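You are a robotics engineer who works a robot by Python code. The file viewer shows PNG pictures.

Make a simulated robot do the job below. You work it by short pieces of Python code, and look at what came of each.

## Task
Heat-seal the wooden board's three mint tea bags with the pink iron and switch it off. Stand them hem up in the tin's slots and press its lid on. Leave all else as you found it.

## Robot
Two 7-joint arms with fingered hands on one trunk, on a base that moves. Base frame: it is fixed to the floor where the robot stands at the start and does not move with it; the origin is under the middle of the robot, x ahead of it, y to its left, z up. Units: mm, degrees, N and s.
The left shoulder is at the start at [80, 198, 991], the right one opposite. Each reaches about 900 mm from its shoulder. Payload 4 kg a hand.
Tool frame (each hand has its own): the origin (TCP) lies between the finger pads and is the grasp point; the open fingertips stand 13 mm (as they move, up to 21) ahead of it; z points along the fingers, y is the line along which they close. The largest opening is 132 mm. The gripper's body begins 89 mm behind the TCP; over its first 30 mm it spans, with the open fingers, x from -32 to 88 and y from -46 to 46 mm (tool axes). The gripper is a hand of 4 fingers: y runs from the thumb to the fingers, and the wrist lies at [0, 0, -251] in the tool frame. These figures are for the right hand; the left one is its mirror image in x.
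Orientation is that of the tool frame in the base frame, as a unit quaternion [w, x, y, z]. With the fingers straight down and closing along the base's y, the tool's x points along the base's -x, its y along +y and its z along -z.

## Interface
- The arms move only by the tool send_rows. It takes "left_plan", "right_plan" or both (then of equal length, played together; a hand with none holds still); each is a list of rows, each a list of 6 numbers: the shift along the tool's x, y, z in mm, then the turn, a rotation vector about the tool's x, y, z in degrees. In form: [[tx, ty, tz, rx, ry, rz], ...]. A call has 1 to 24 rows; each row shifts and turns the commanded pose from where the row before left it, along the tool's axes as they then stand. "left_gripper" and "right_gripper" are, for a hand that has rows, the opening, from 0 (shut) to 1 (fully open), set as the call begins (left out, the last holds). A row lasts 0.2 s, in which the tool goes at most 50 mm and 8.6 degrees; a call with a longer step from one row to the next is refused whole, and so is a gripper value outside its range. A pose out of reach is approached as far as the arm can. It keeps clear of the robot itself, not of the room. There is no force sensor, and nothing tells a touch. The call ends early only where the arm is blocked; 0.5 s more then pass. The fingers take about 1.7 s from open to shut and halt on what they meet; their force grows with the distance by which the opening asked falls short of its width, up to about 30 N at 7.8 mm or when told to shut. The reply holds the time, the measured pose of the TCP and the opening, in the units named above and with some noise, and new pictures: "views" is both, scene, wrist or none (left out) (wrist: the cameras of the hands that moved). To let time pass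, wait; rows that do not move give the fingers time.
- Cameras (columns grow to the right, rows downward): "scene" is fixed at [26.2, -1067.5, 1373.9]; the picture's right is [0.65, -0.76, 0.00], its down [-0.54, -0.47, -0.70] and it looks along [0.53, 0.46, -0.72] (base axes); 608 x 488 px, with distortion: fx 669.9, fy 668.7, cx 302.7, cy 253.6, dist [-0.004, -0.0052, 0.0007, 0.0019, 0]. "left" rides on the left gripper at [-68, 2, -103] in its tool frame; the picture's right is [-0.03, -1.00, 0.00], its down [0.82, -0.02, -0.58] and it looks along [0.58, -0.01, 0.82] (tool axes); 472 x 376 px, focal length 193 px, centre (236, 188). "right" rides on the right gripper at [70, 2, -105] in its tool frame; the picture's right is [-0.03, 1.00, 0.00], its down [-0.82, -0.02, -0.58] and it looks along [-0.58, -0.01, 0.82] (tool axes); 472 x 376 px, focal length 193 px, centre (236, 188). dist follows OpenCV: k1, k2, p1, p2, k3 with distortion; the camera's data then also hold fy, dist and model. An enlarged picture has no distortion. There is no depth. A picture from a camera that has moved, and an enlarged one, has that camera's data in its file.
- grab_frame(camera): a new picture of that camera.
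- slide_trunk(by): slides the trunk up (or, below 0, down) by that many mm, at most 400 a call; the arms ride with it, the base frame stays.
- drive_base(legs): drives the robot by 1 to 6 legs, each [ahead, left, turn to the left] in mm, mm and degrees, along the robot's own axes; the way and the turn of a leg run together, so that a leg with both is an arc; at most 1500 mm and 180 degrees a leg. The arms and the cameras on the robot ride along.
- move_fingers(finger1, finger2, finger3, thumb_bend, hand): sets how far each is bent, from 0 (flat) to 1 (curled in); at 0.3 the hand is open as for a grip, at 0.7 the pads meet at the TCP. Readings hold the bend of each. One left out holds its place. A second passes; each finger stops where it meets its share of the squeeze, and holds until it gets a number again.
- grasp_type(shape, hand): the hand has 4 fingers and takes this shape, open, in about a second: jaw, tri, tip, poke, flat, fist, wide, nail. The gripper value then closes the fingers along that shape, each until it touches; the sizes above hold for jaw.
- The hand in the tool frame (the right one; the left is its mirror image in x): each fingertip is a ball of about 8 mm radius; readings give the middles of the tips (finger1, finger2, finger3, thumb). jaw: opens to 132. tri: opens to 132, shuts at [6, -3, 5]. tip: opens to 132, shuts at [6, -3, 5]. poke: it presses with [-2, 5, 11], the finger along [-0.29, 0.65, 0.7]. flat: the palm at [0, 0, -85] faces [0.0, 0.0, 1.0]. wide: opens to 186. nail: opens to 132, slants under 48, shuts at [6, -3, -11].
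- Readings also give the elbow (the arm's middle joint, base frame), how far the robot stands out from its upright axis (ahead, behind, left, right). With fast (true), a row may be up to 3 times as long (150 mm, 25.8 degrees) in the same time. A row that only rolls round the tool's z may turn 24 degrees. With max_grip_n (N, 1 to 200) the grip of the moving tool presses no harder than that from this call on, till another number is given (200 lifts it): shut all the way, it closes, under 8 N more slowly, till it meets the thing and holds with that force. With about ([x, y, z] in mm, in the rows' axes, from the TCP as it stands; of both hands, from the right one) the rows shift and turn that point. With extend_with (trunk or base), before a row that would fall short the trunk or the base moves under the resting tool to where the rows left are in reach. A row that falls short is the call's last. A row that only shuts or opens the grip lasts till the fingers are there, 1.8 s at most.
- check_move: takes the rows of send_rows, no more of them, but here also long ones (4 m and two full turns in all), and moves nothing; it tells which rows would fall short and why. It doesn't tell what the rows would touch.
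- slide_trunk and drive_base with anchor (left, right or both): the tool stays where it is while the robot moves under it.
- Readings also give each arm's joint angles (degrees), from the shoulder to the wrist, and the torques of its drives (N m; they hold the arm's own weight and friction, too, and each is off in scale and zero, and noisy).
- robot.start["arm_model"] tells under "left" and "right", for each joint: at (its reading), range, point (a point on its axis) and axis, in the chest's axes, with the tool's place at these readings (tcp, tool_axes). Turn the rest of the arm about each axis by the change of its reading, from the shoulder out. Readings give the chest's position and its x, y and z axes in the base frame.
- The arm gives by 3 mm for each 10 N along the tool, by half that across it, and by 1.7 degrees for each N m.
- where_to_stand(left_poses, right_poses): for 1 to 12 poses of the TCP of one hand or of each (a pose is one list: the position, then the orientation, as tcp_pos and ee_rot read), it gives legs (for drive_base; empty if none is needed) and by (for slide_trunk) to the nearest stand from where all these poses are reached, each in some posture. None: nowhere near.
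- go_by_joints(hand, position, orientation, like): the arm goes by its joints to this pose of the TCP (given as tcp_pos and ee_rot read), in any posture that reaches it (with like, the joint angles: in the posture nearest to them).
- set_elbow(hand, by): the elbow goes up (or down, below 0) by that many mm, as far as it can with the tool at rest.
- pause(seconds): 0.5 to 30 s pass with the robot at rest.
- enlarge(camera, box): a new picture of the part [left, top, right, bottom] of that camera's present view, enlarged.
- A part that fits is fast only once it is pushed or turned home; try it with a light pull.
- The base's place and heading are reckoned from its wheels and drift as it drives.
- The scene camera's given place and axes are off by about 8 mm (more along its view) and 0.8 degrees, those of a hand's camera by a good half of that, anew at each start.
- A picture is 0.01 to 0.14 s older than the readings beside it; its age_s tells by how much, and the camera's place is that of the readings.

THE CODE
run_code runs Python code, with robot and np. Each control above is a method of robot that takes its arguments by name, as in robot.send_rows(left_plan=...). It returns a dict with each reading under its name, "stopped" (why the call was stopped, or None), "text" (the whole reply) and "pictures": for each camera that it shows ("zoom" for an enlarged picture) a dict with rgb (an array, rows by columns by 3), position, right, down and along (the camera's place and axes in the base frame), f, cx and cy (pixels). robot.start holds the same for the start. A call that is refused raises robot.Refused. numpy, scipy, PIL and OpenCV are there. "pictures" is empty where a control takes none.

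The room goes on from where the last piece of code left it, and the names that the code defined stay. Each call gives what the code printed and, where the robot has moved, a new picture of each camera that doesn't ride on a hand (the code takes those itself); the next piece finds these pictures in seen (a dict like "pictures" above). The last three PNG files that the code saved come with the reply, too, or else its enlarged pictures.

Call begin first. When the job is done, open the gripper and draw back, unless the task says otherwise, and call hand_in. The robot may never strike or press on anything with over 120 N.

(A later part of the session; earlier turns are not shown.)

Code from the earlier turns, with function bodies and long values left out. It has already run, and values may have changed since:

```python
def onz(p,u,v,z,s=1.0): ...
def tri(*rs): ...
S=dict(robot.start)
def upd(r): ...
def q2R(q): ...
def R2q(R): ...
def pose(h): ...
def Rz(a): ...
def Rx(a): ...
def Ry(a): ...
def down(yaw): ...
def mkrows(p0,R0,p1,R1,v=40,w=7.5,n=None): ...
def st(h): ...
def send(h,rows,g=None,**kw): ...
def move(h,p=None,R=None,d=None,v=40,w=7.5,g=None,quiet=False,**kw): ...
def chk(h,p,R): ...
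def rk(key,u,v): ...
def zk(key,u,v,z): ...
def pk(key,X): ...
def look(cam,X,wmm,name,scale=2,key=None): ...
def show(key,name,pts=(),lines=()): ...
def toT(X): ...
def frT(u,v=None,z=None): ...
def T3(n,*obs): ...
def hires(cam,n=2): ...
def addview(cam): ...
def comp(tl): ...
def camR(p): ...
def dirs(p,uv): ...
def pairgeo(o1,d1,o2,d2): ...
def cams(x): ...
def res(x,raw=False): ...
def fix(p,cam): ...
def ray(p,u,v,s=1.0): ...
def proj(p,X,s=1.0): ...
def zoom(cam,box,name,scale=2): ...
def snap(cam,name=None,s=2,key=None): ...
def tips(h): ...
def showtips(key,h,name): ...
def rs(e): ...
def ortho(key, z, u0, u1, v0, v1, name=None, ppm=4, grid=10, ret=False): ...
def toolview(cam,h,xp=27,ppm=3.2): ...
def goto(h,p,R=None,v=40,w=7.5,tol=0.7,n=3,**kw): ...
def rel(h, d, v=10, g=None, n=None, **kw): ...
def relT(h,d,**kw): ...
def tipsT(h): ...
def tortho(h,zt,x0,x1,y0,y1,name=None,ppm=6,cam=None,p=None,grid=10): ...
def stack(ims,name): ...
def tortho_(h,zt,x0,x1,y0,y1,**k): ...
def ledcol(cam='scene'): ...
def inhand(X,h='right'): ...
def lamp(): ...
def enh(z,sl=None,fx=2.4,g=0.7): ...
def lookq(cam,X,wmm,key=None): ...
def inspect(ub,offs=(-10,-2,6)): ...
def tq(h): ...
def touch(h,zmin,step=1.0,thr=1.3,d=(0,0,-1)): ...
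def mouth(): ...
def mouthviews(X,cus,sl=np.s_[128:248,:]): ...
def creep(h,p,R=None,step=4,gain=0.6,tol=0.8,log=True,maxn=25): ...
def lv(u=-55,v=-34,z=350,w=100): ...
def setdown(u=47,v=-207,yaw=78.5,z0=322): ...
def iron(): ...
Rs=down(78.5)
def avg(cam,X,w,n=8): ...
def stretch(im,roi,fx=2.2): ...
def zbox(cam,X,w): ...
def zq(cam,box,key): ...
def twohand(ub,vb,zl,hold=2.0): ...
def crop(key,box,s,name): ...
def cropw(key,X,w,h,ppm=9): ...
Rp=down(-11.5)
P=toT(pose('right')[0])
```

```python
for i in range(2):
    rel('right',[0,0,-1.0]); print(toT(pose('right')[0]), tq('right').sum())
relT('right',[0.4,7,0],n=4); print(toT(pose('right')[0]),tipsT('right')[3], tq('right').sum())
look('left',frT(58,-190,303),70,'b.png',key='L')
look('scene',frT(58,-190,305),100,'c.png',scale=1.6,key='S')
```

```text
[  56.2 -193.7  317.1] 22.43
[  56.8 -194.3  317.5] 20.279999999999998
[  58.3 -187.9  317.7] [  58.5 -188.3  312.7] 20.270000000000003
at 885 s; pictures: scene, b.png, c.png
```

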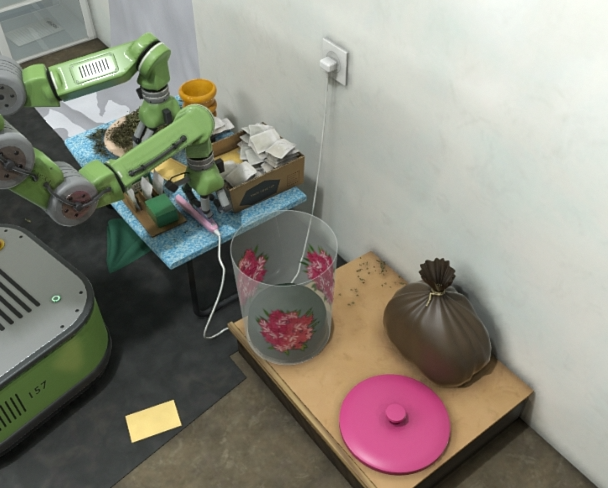

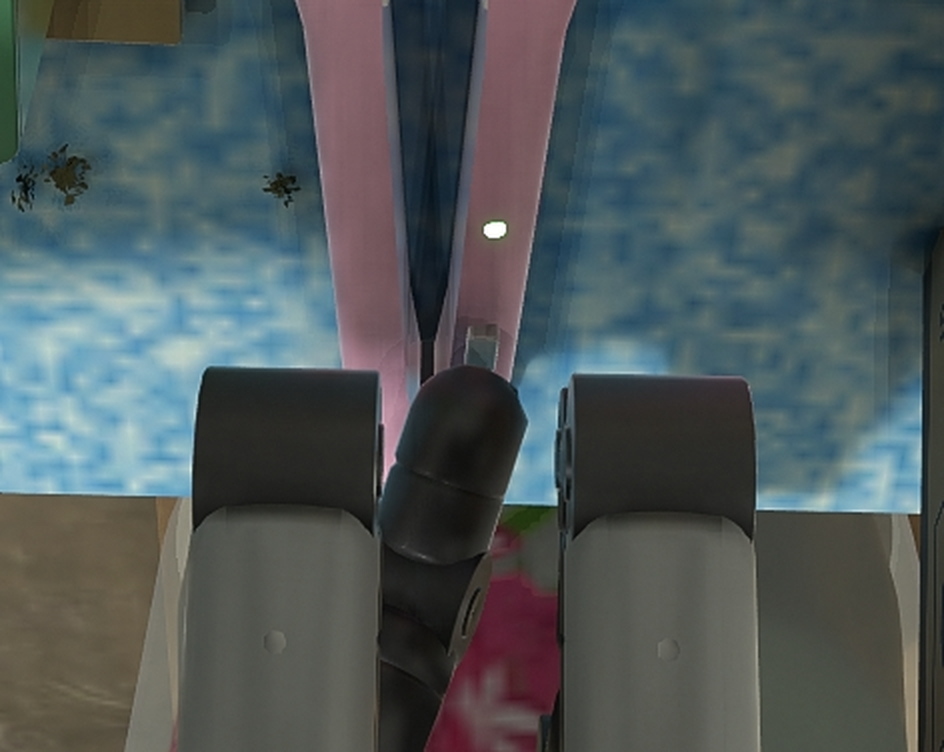

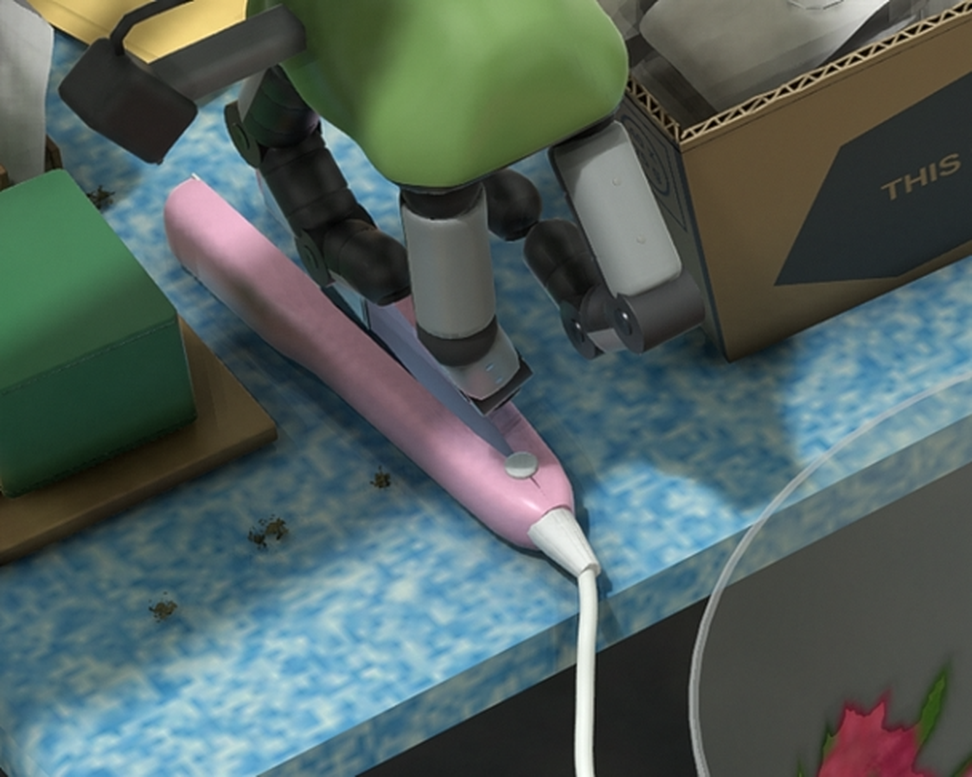

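```python
print('tip',tipsT('right')[3])
for z in (299,301,303): print(z,toT(zk('S',484,414,z)),toT(zk('S',533,372,z+4)),toT(zk('S',519,400,z+2)))
print('knob',toT(zk('L',482,350,301.6)),'lamp',toT(zk('L',495,229,300)),'hinge',toT(zk('S',521,464,300.3)))
rel('right',[0,0,14],v=5); print('tip',tipsT('right')[3])
look('left',frT(58,-188,310),70,'b.png',key='L')
look('scene',frT(58,-188,310),80,'c.png',scale=1.6,key='S')
look('right',frT(58,-188,310),70,'a.png',key='R')
```

```text
tip [  58.5 -188.3  312.7]
299 [  55.8 -189.4  299. ] [  71.8 -187.7  303. ] [  64.5 -192.4  301. ]
301 [  54.8 -191.3  301. ] [  70.8 -189.7  305. ] [  63.5 -194.3  303. ]
303 [  53.9 -193.3  303. ] [  69.9 -191.7  307. ] [  62.6 -196.3  305. ]
knob [  58.3 -185.   301.6] lamp [  59.5 -163.5  300. ] hinge [  52.8 -211.9  300.3]
tip [  56.3 -187.2  323.1]
at 886 s; pictures: scene, b.png, c.png, a.png
```

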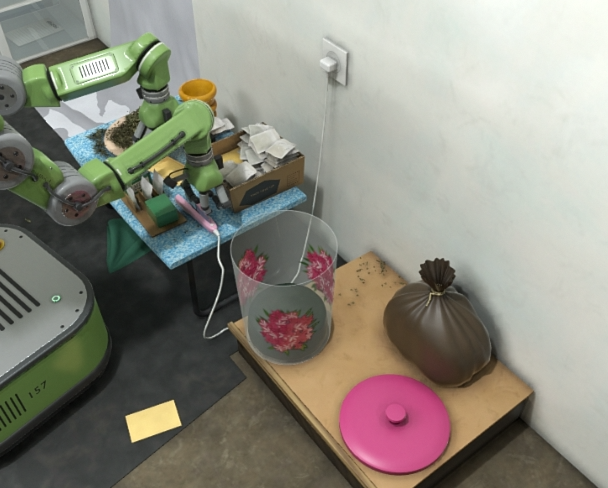

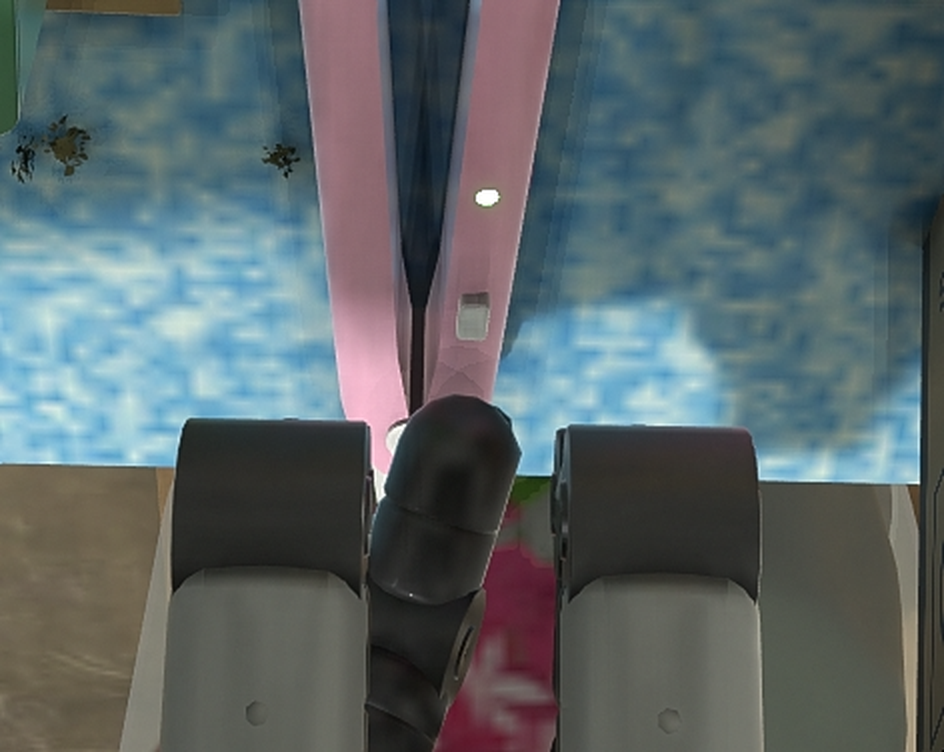

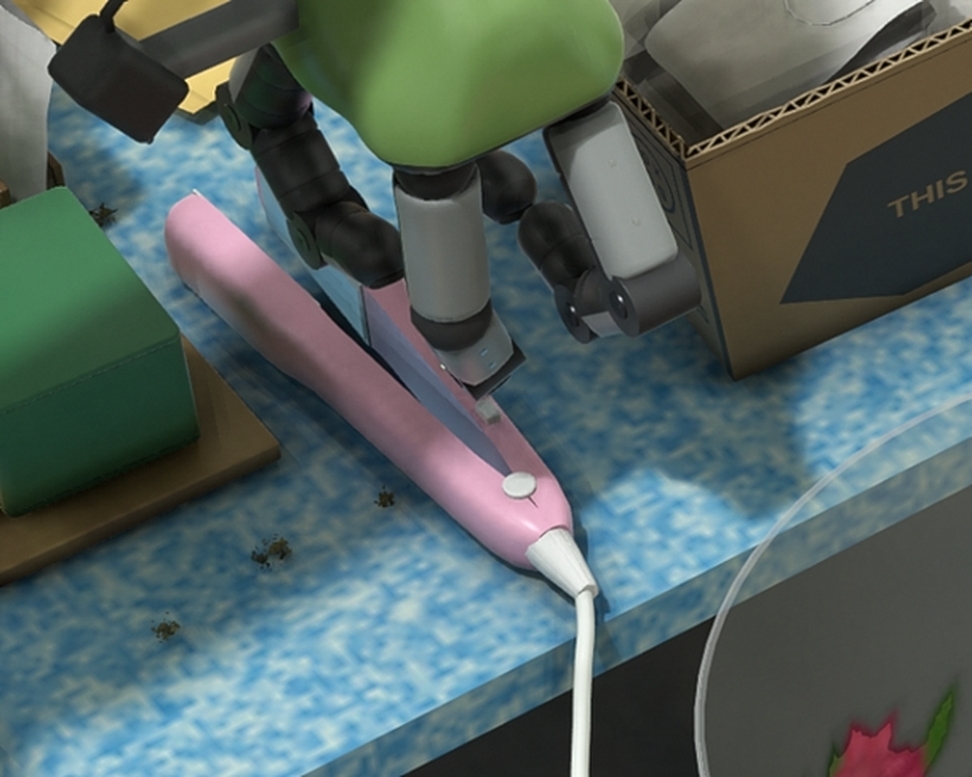

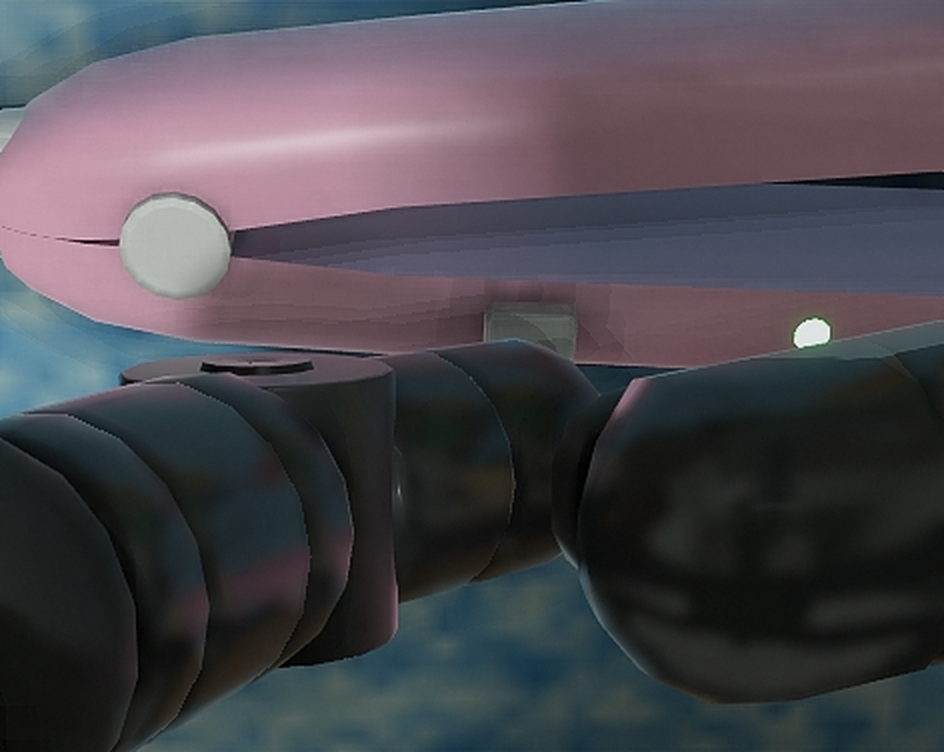

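```python
K=toT(T3('knob',('L',473,321),('S',489,408)))
tgt=np.array([K[0]+3.3,K[1]+1.8,324.5])
creep('right',frT(*tgt),Rp,step=3,tol=0.7)
for i in range(3):
    P=toT(pose('right')[0])
    if np.linalg.norm((P-tgt)[:2])<0.8: break
    relT('right',[(tgt[0]-P[0])*.7,(tgt[1]-P[1])*.7,0],n=1)
print(toT(pose('right')[0]),tipsT('right')[3])
touch('right',317.5,step=0.9,thr=2.0)
print(toT(pose('right')[0]),tipsT('right')[3])
look('left',frT(58,-185,303),70,'b.png',key='L')
look('scene',frT(58,-185,305),80,'c.png',scale=1.6,key='S')
```

```text
knob [ 750.  -127.7  302.2] T [  58.  -184.8  302.2] [1.0, 1.0]
creep right [  61.2 -183.7  324.5] t 887.7 [[-1.0, 0.4, -0.6], [1.7, 1.1, -0.4], [-0.1, -0.6, 0.0]]
[  61.2 -183.7  324.5] [  61.3 -184.   319.5]
[(np.float64(324.2), np.float64(27.5)), (np.float64(324.0), np.float64(27.8)), (np.float64(320.9), np.float64(28.4)), (np.float64(320.4), np.float64(28.1)), (np.float64(320.7), np.float64(28.0)), (np.float64(319.6), np.float64(28.0)), (np.float64(318.1), np.float64(28.4)), (np.float64(317.6), np.float64(28.7)), (np.float64(316.2), np.float64(27.6))]
[  60.8 -182.9  316.2] [  60.9 -183.2  311.2]
at 892 s; pictures: scene, b.png, c.png
```

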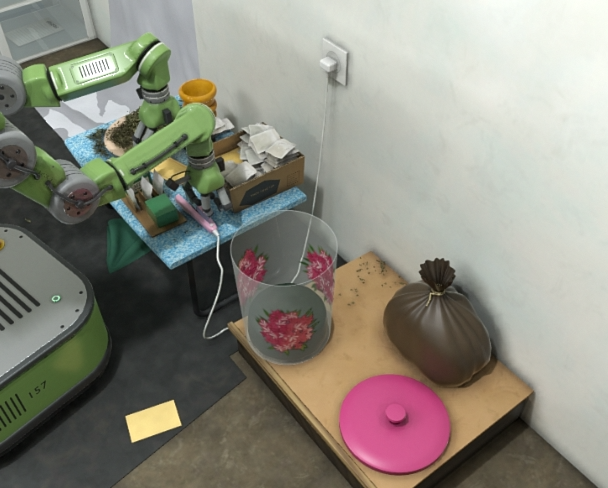

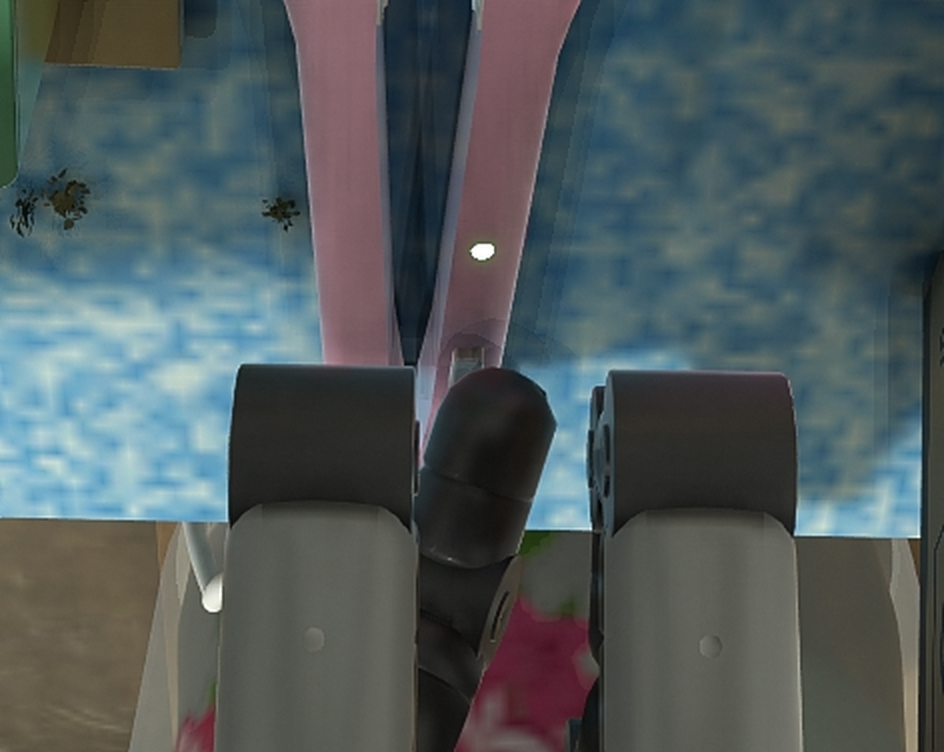

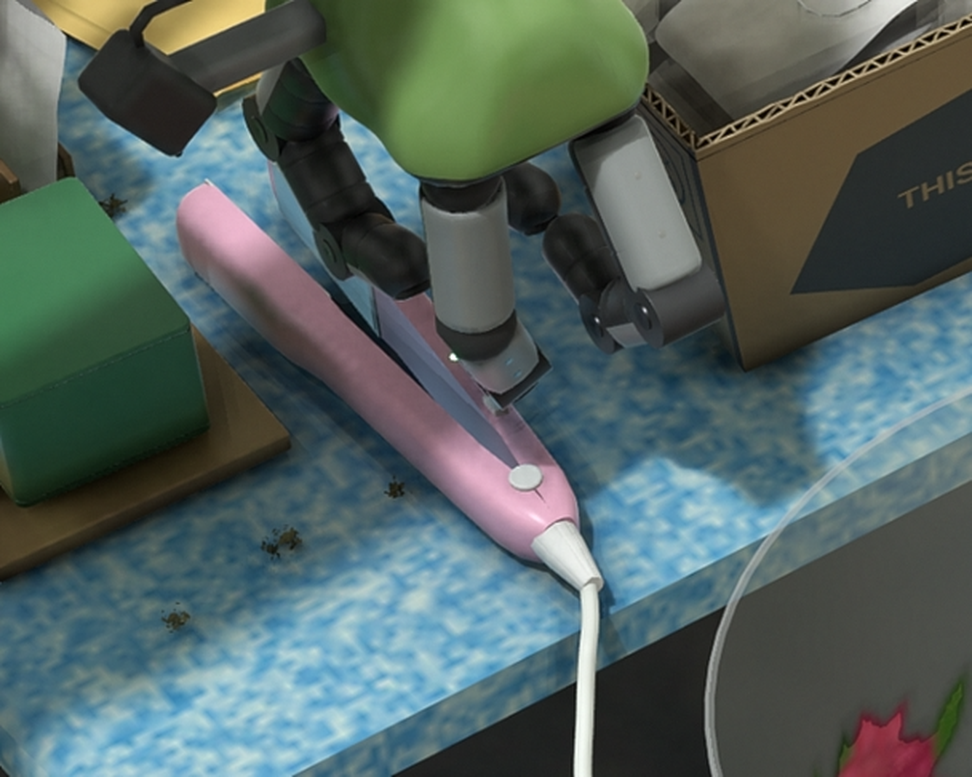

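```python
for i in range(4):
    rel('right',[0,0,-0.8]); print(toT(pose('right')[0]), tq('right').sum())
    if tq('right').sum()<23.5: break
look('scene',frT(58,-185,305),80,'a.png',scale=1.6,key='S')
relT('right',[0.4,7,0],n=4); print(toT(pose('right')[0]),tipsT('right')[3], tq('right').sum())
look('left',frT(58,-185,303),70,'b.png',key='L')
look('scene',frT(58,-185,305),80,'c.png',scale=1.6,key='S')
```

```text
[  58.9 -183.3  315.3] 27.519999999999996
[  61.5 -184.2  315.6] 24.619999999999997
[  62.1 -183.2  315.4] 23.32
[  62.5 -177.2  313.1] [  61.3 -177.4  306.9] 28.29
at 895 s; pictures: scene, a.png, b.png, c.png
```

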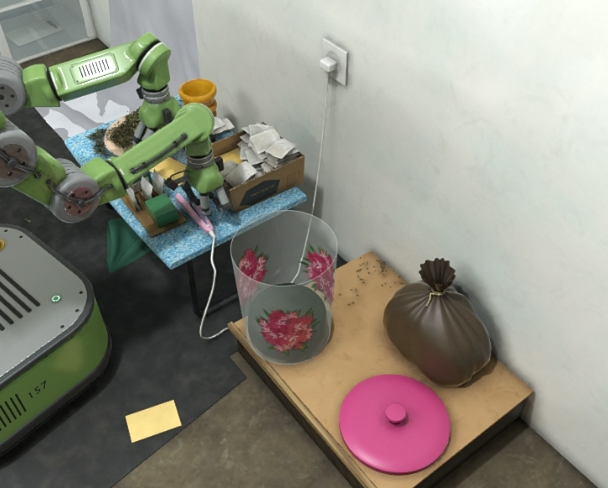

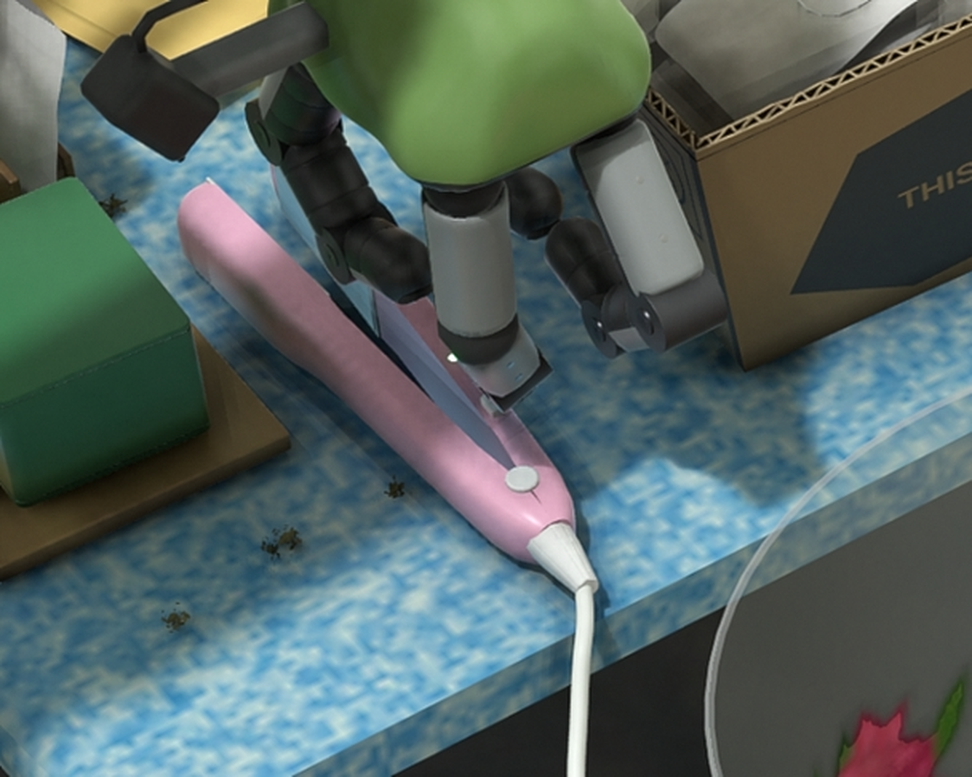

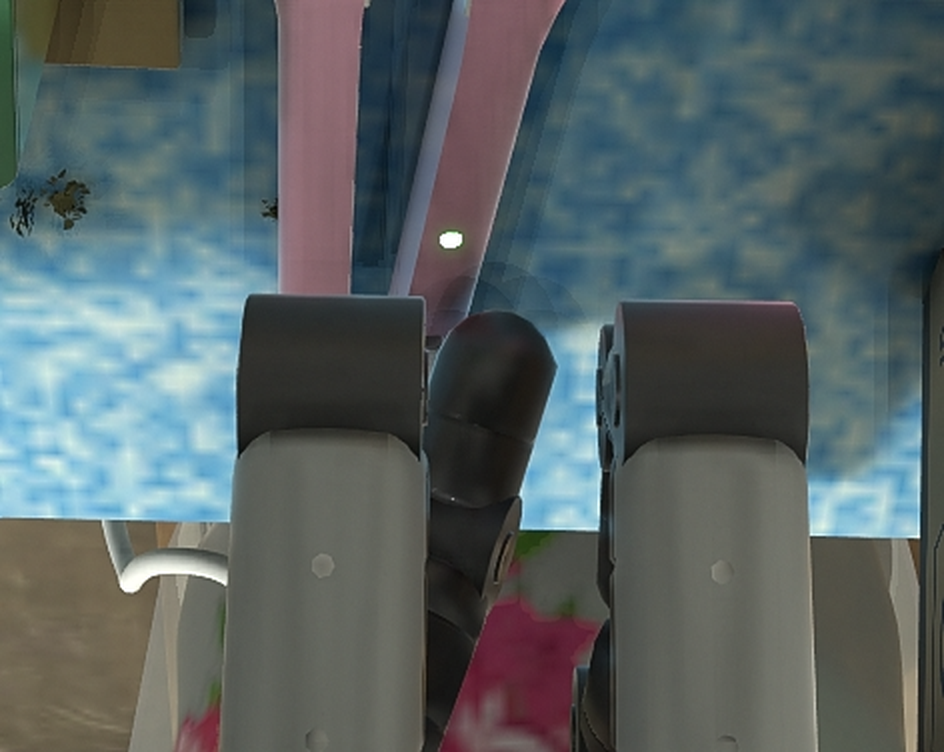

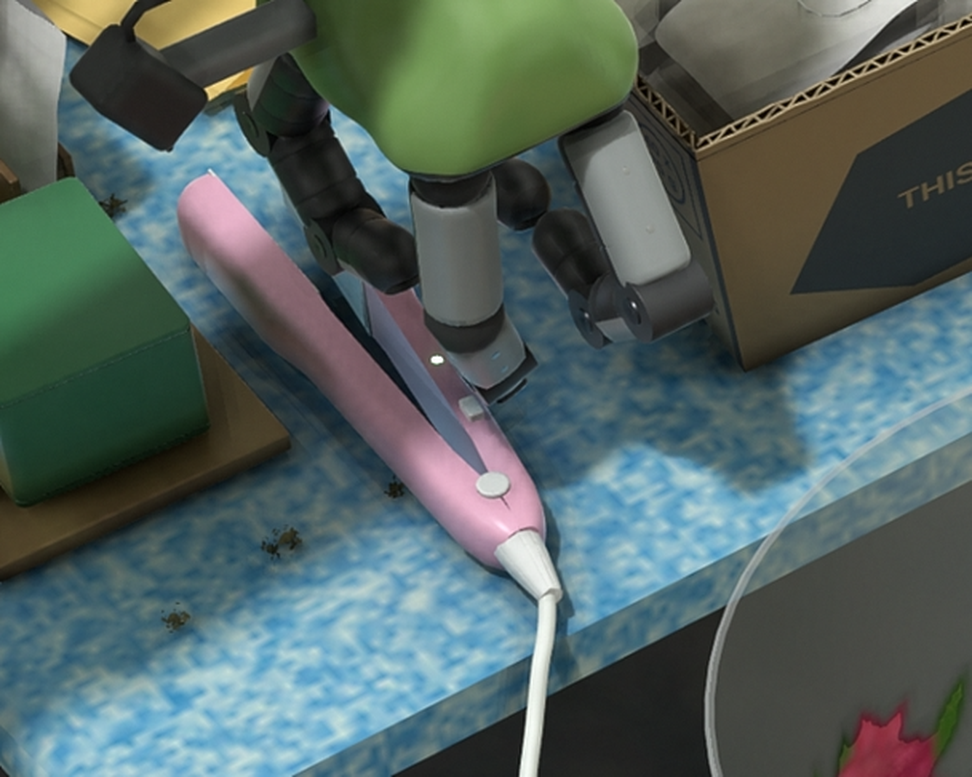

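```python
rel('right',[0,0,28],v=7); st('right')
move('right',p=frT(40,-200,350),v=15,quiet=True)
look('left',frT(50,-170,300),110,'b.png',key='L')
look('scene',frT(50,-170,305),140,'c.png',scale=1.6,key='S')
look('right',frT(50,-180,300),90,'a.png',key='R')
```

```text
right t=895.9 p [ 754.9 -122.1  341.5] z [0.0, 0.0, -1.0] yaw -11.5 open 0.0 J [4.0, 13.3, 7.8, 80.4, 135.1, 126.6, 52.8]
at 897 s; pictures: scene, b.png, c.png, a.png
```

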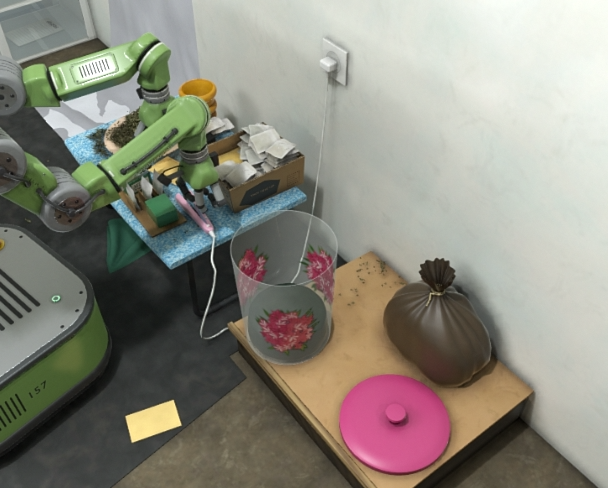

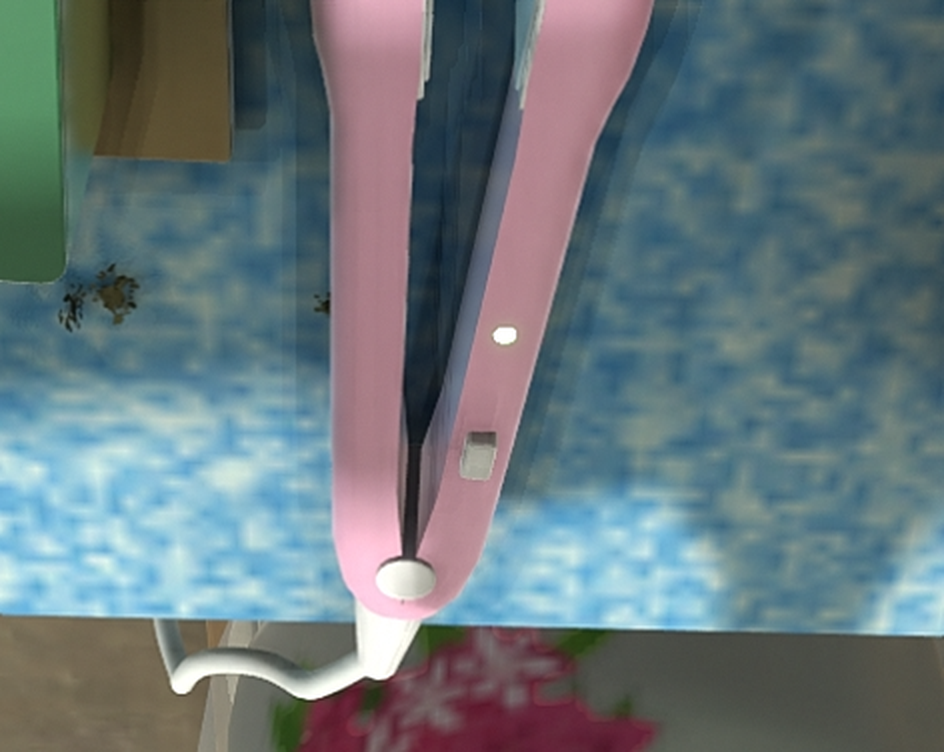

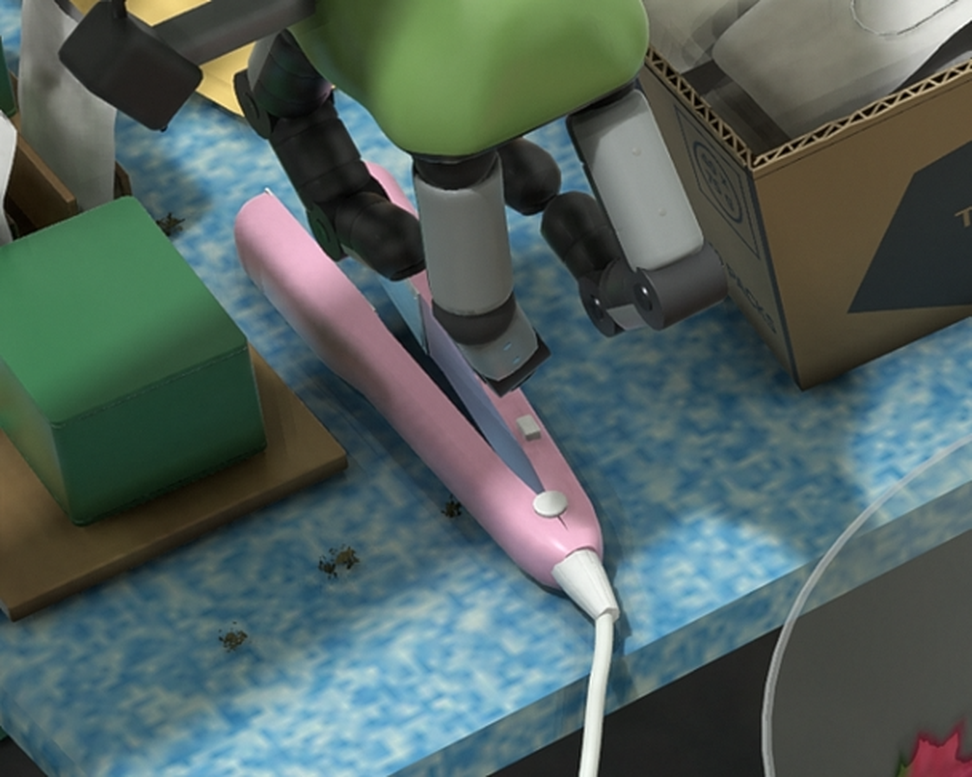

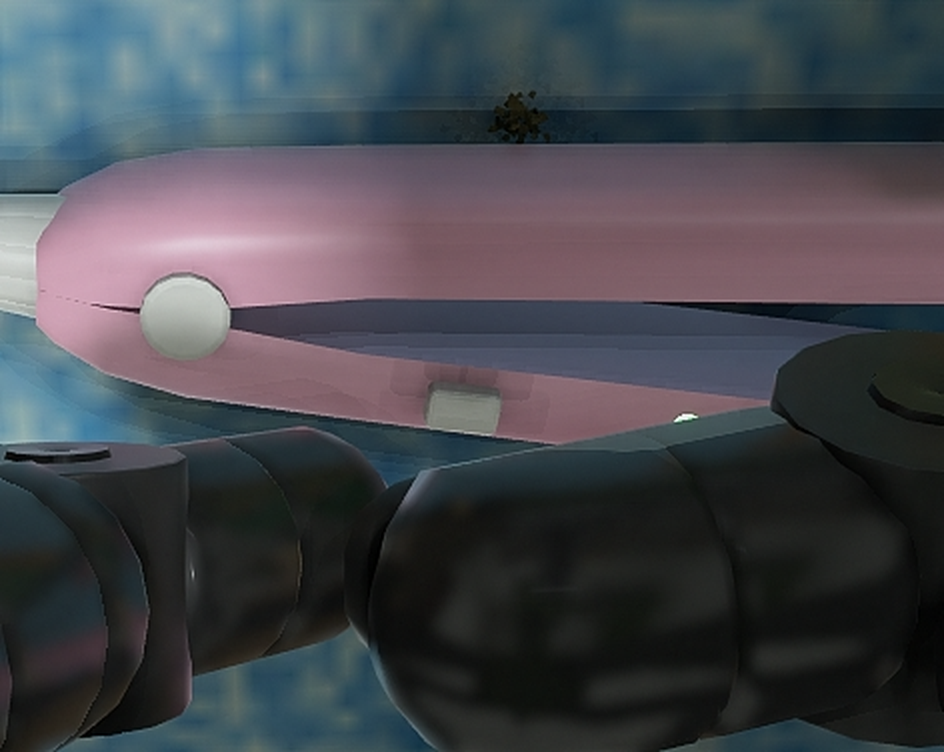

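```python
K=toT(T3('knob',('L',477,461),('S',528,425),('R',463,413)))
H=toT(T3('hinge',('L',406,579),('S',550,503),('R',185,318)))
La=toT(T3('lamp',('L',505,335),('R',687,423)))
dk=(La-K); dk[2]=0; dk/=np.linalg.norm(dk); print(dk)
def align(h,tgt,tol=0.7,n=6):
    for i in range(n):
        e=np.array(tgt)-toT(pose(h)[0])
        if np.linalg.norm(e[:2])<tol and abs(e[2])<1.2: break
        relT(h,e*0.7,n=1)
    print('aligned',toT(pose(h)[0]))
tgt=np.array([K[0]-0.3,K[1]-0.5,321])
creep('right',frT(*tgt),Rp,step=8,tol=0.7,log=False); align('right',tgt); print(tipsT('right')[3])
rel('right',[0,0,-6],n=3); print(toT(pose('right')[0]),tipsT('right')[3],tq('right').sum())
look('left',frT(*K),70,'b.png',key='L')
look('scene',frT(*K),80,'c.png',scale=1.6,key='S')
```

```text
knob [ 744.1 -123.5  302.5] T [  51.4 -181.9  302.5] [1.1, 1.1, 0.9]
hinge [ 729.4 -147.   300.9] T [  41.6 -207.9  300.9] [1.0, 1.0, 1.0]
lamp [ 750.9 -101.9  301.7] T [  53.7 -159.4  301.7] [0.1, 0.1]
[0.1 1.  0. ]
aligned [  50.8 -181.9  320.4]
[  49.9 -181.9  315.3]
[  51.8 -183.3  318.5] [  51.9 -182.2  314.6] 22.970000000000002
at 902 s; pictures: scene, b.png, c.png
```

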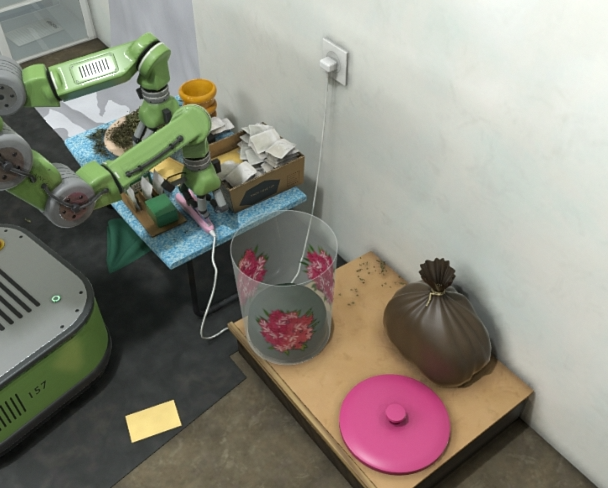

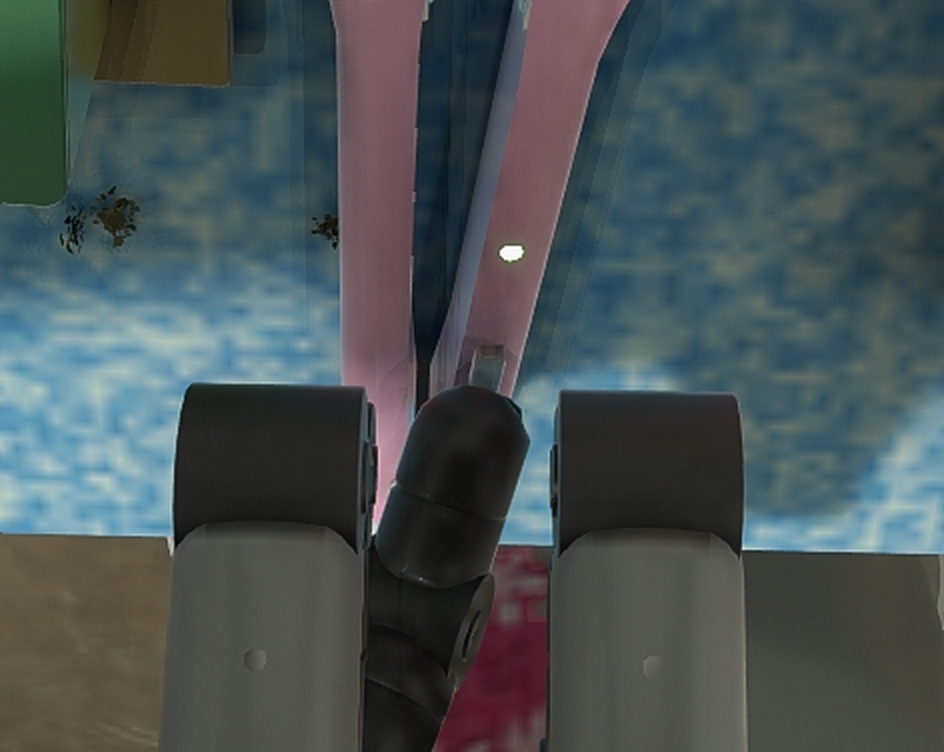

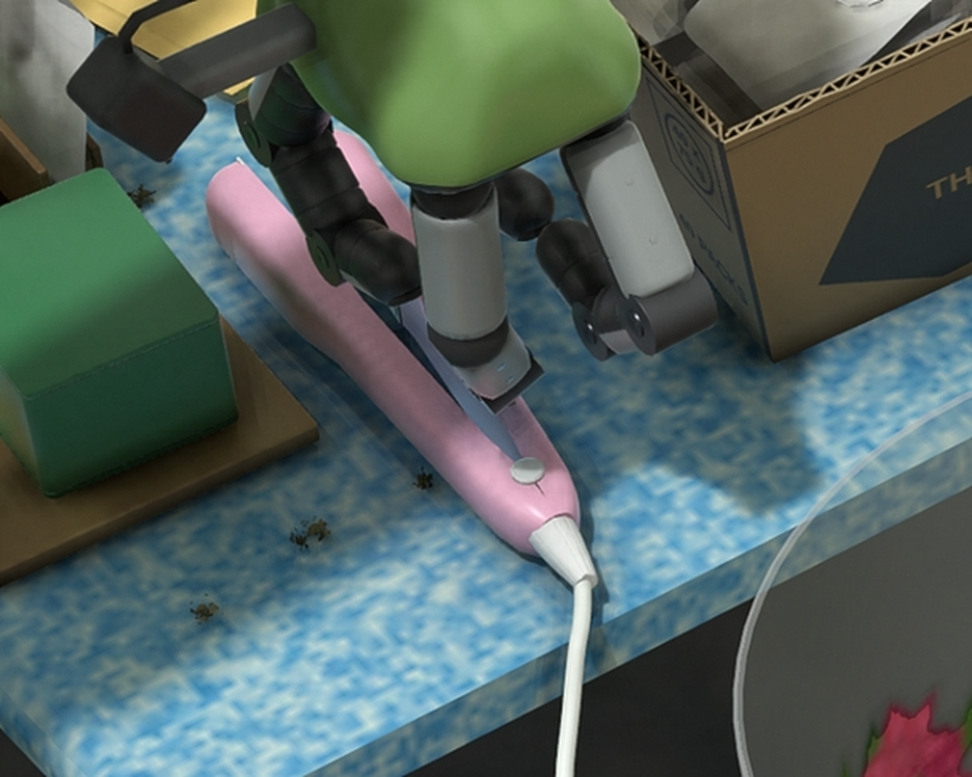

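```python
rel('right',[0,0,-2.2],n=2); print(toT(pose('right')[0]),tipsT('right')[3],tq('right').sum())
relT('right',dk*7.5,n=4); print(toT(pose('right')[0]),tipsT('right')[3], tq('right').sum())
look('left',frT(*K),70,'b.png',key='L')
look('scene',frT(*K),80,'c.png',scale=1.6,key='S')
```

```text
[  52.6 -182.9  316.8] [  52.6 -179.5  312.4] 18.560000000000002
[  54.  -176.4  318.5] [  53.5 -177.1  311.7] 15.68
at 905 s; pictures: scene, b.png, c.png
```

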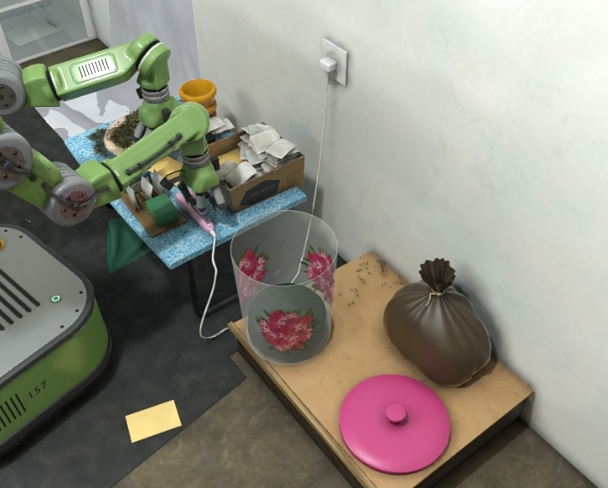

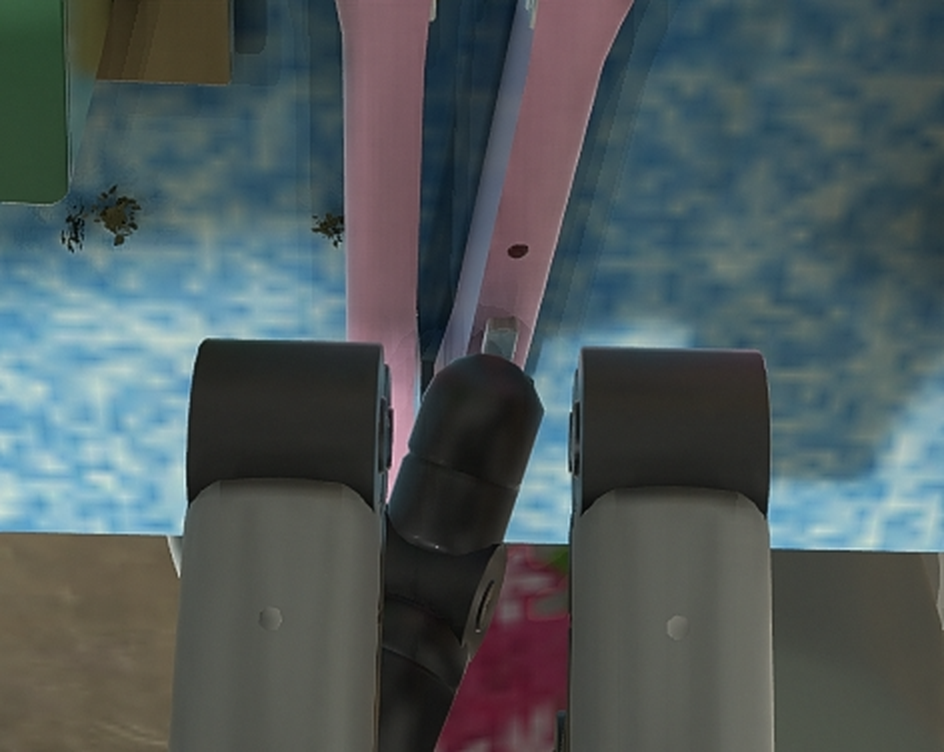

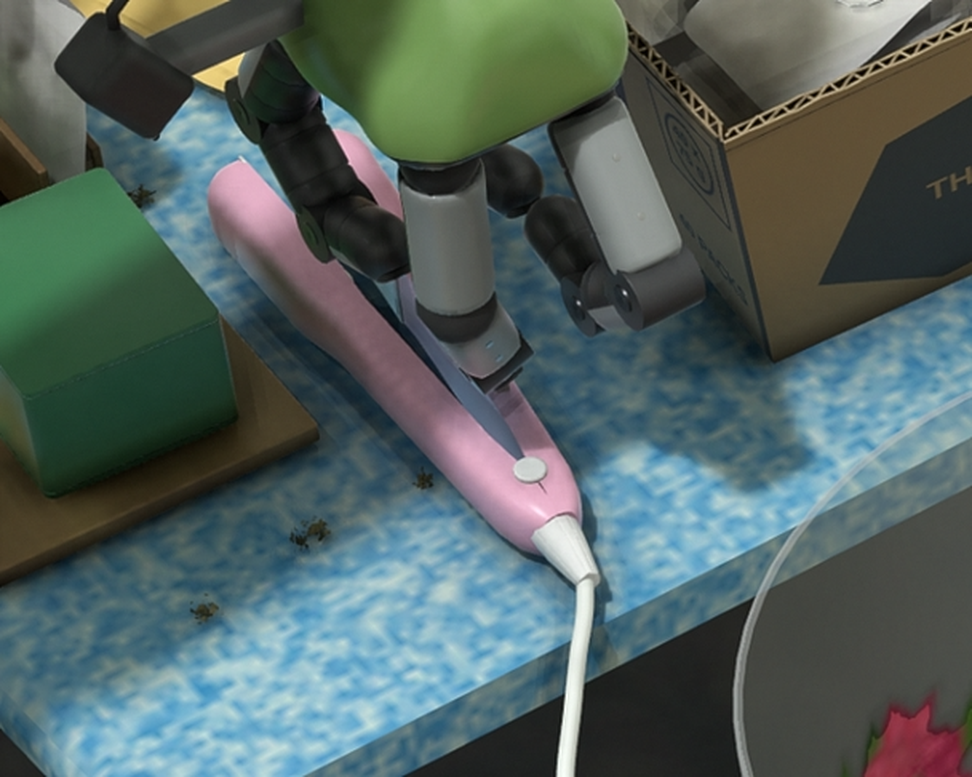

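```python
relT('right',dk*1.0+np.array([0,0,9]),n=3); rel('right',[0,0,30],v=10)
move('right',p=frT(40,-215,380),v=15,quiet=True)
look('left',frT(50,-170,300),110,'b.png',key='L')
look('scene',frT(50,-150,305),220,'c.png',scale=1.6,key='S')
look('right',frT(50,-180,300),110,'a.png',key='R')
```

```text
at 908 s; pictures: scene, b.png, c.png, a.png
```

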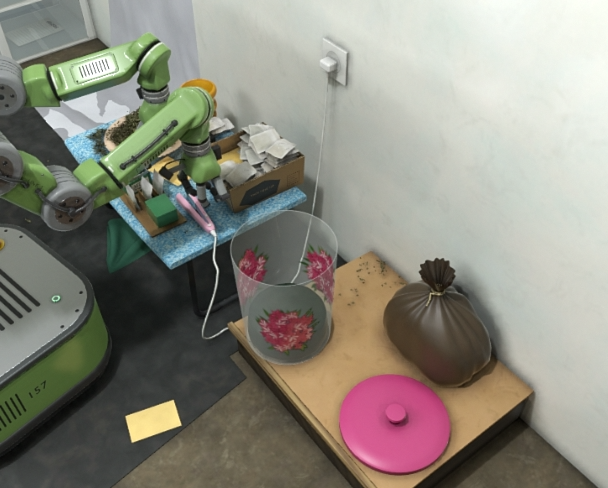

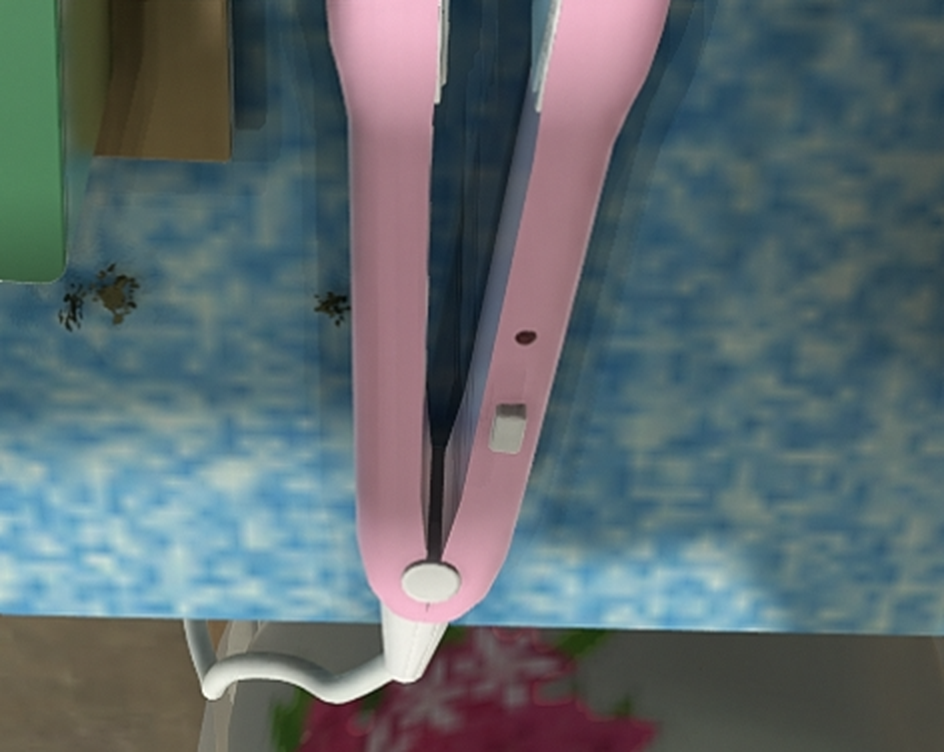

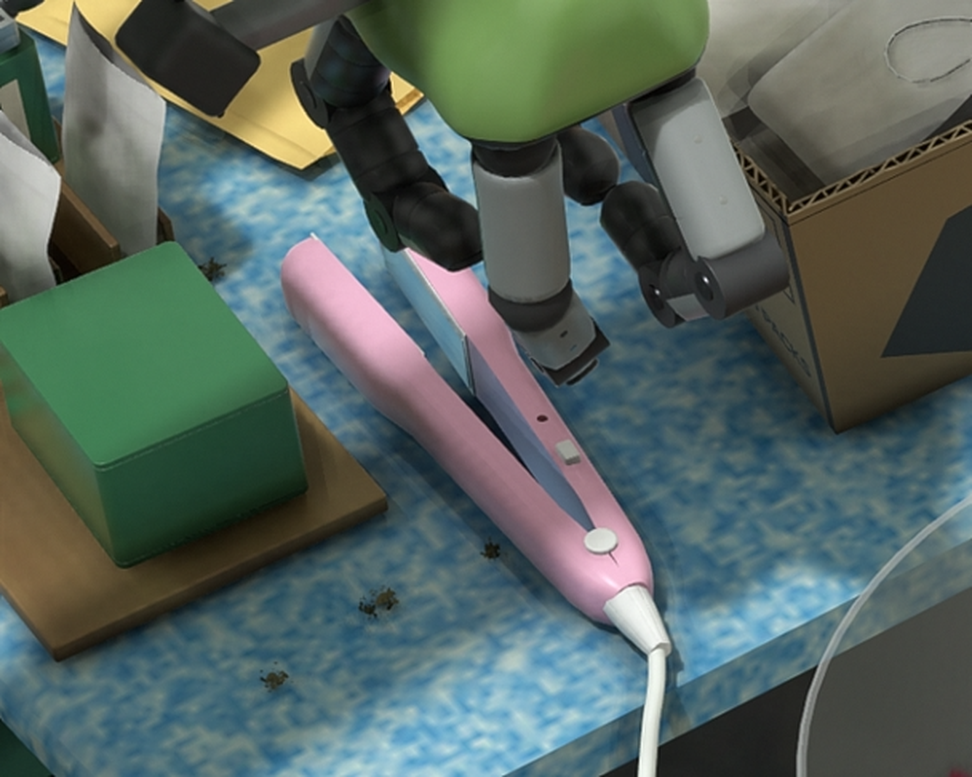

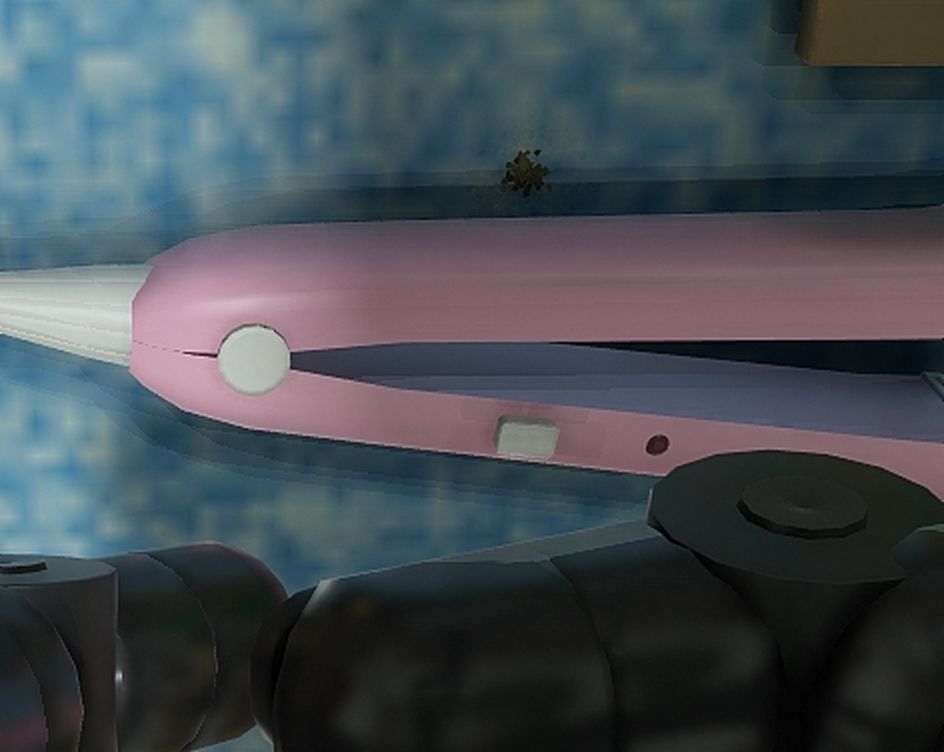

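```python
K=toT(T3('knob',('L',507,434),('S',567,450),('R',527,440)))
H=toT(T3('hinge',('L',431,582),('S',600,540),('R',254,360)))
print('d',np.linalg.norm((K-H)[:2]))
move('left',p=frT(70,40,430),R=Rs,v=25,g=1.0,quiet=True)
move('right',p=frT(60,-130,450),v=20,quiet=True)
look('right',frT(80,-90,310),300,'a.png',key='R')
look('left',frT(80,-100,310),260,'b.png',key='L')
look('scene',frT(80,-100,320),300,'c.png',scale=1.6,key='S')
```

```text
knob [ 749.2 -118.3  302.8] T [  55.4 -175.8  302.8] [1.2, 1.7, 1.8]
hinge [ 733.  -147.5  301.1] T [  45.3 -207.7  301.1] [1.3, 1.5, 1.7]
d 33.432665331044454
  POS ERR [0.9 4.  0.5]
at 911 s; pictures: scene, a.png, b.png, c.png
```

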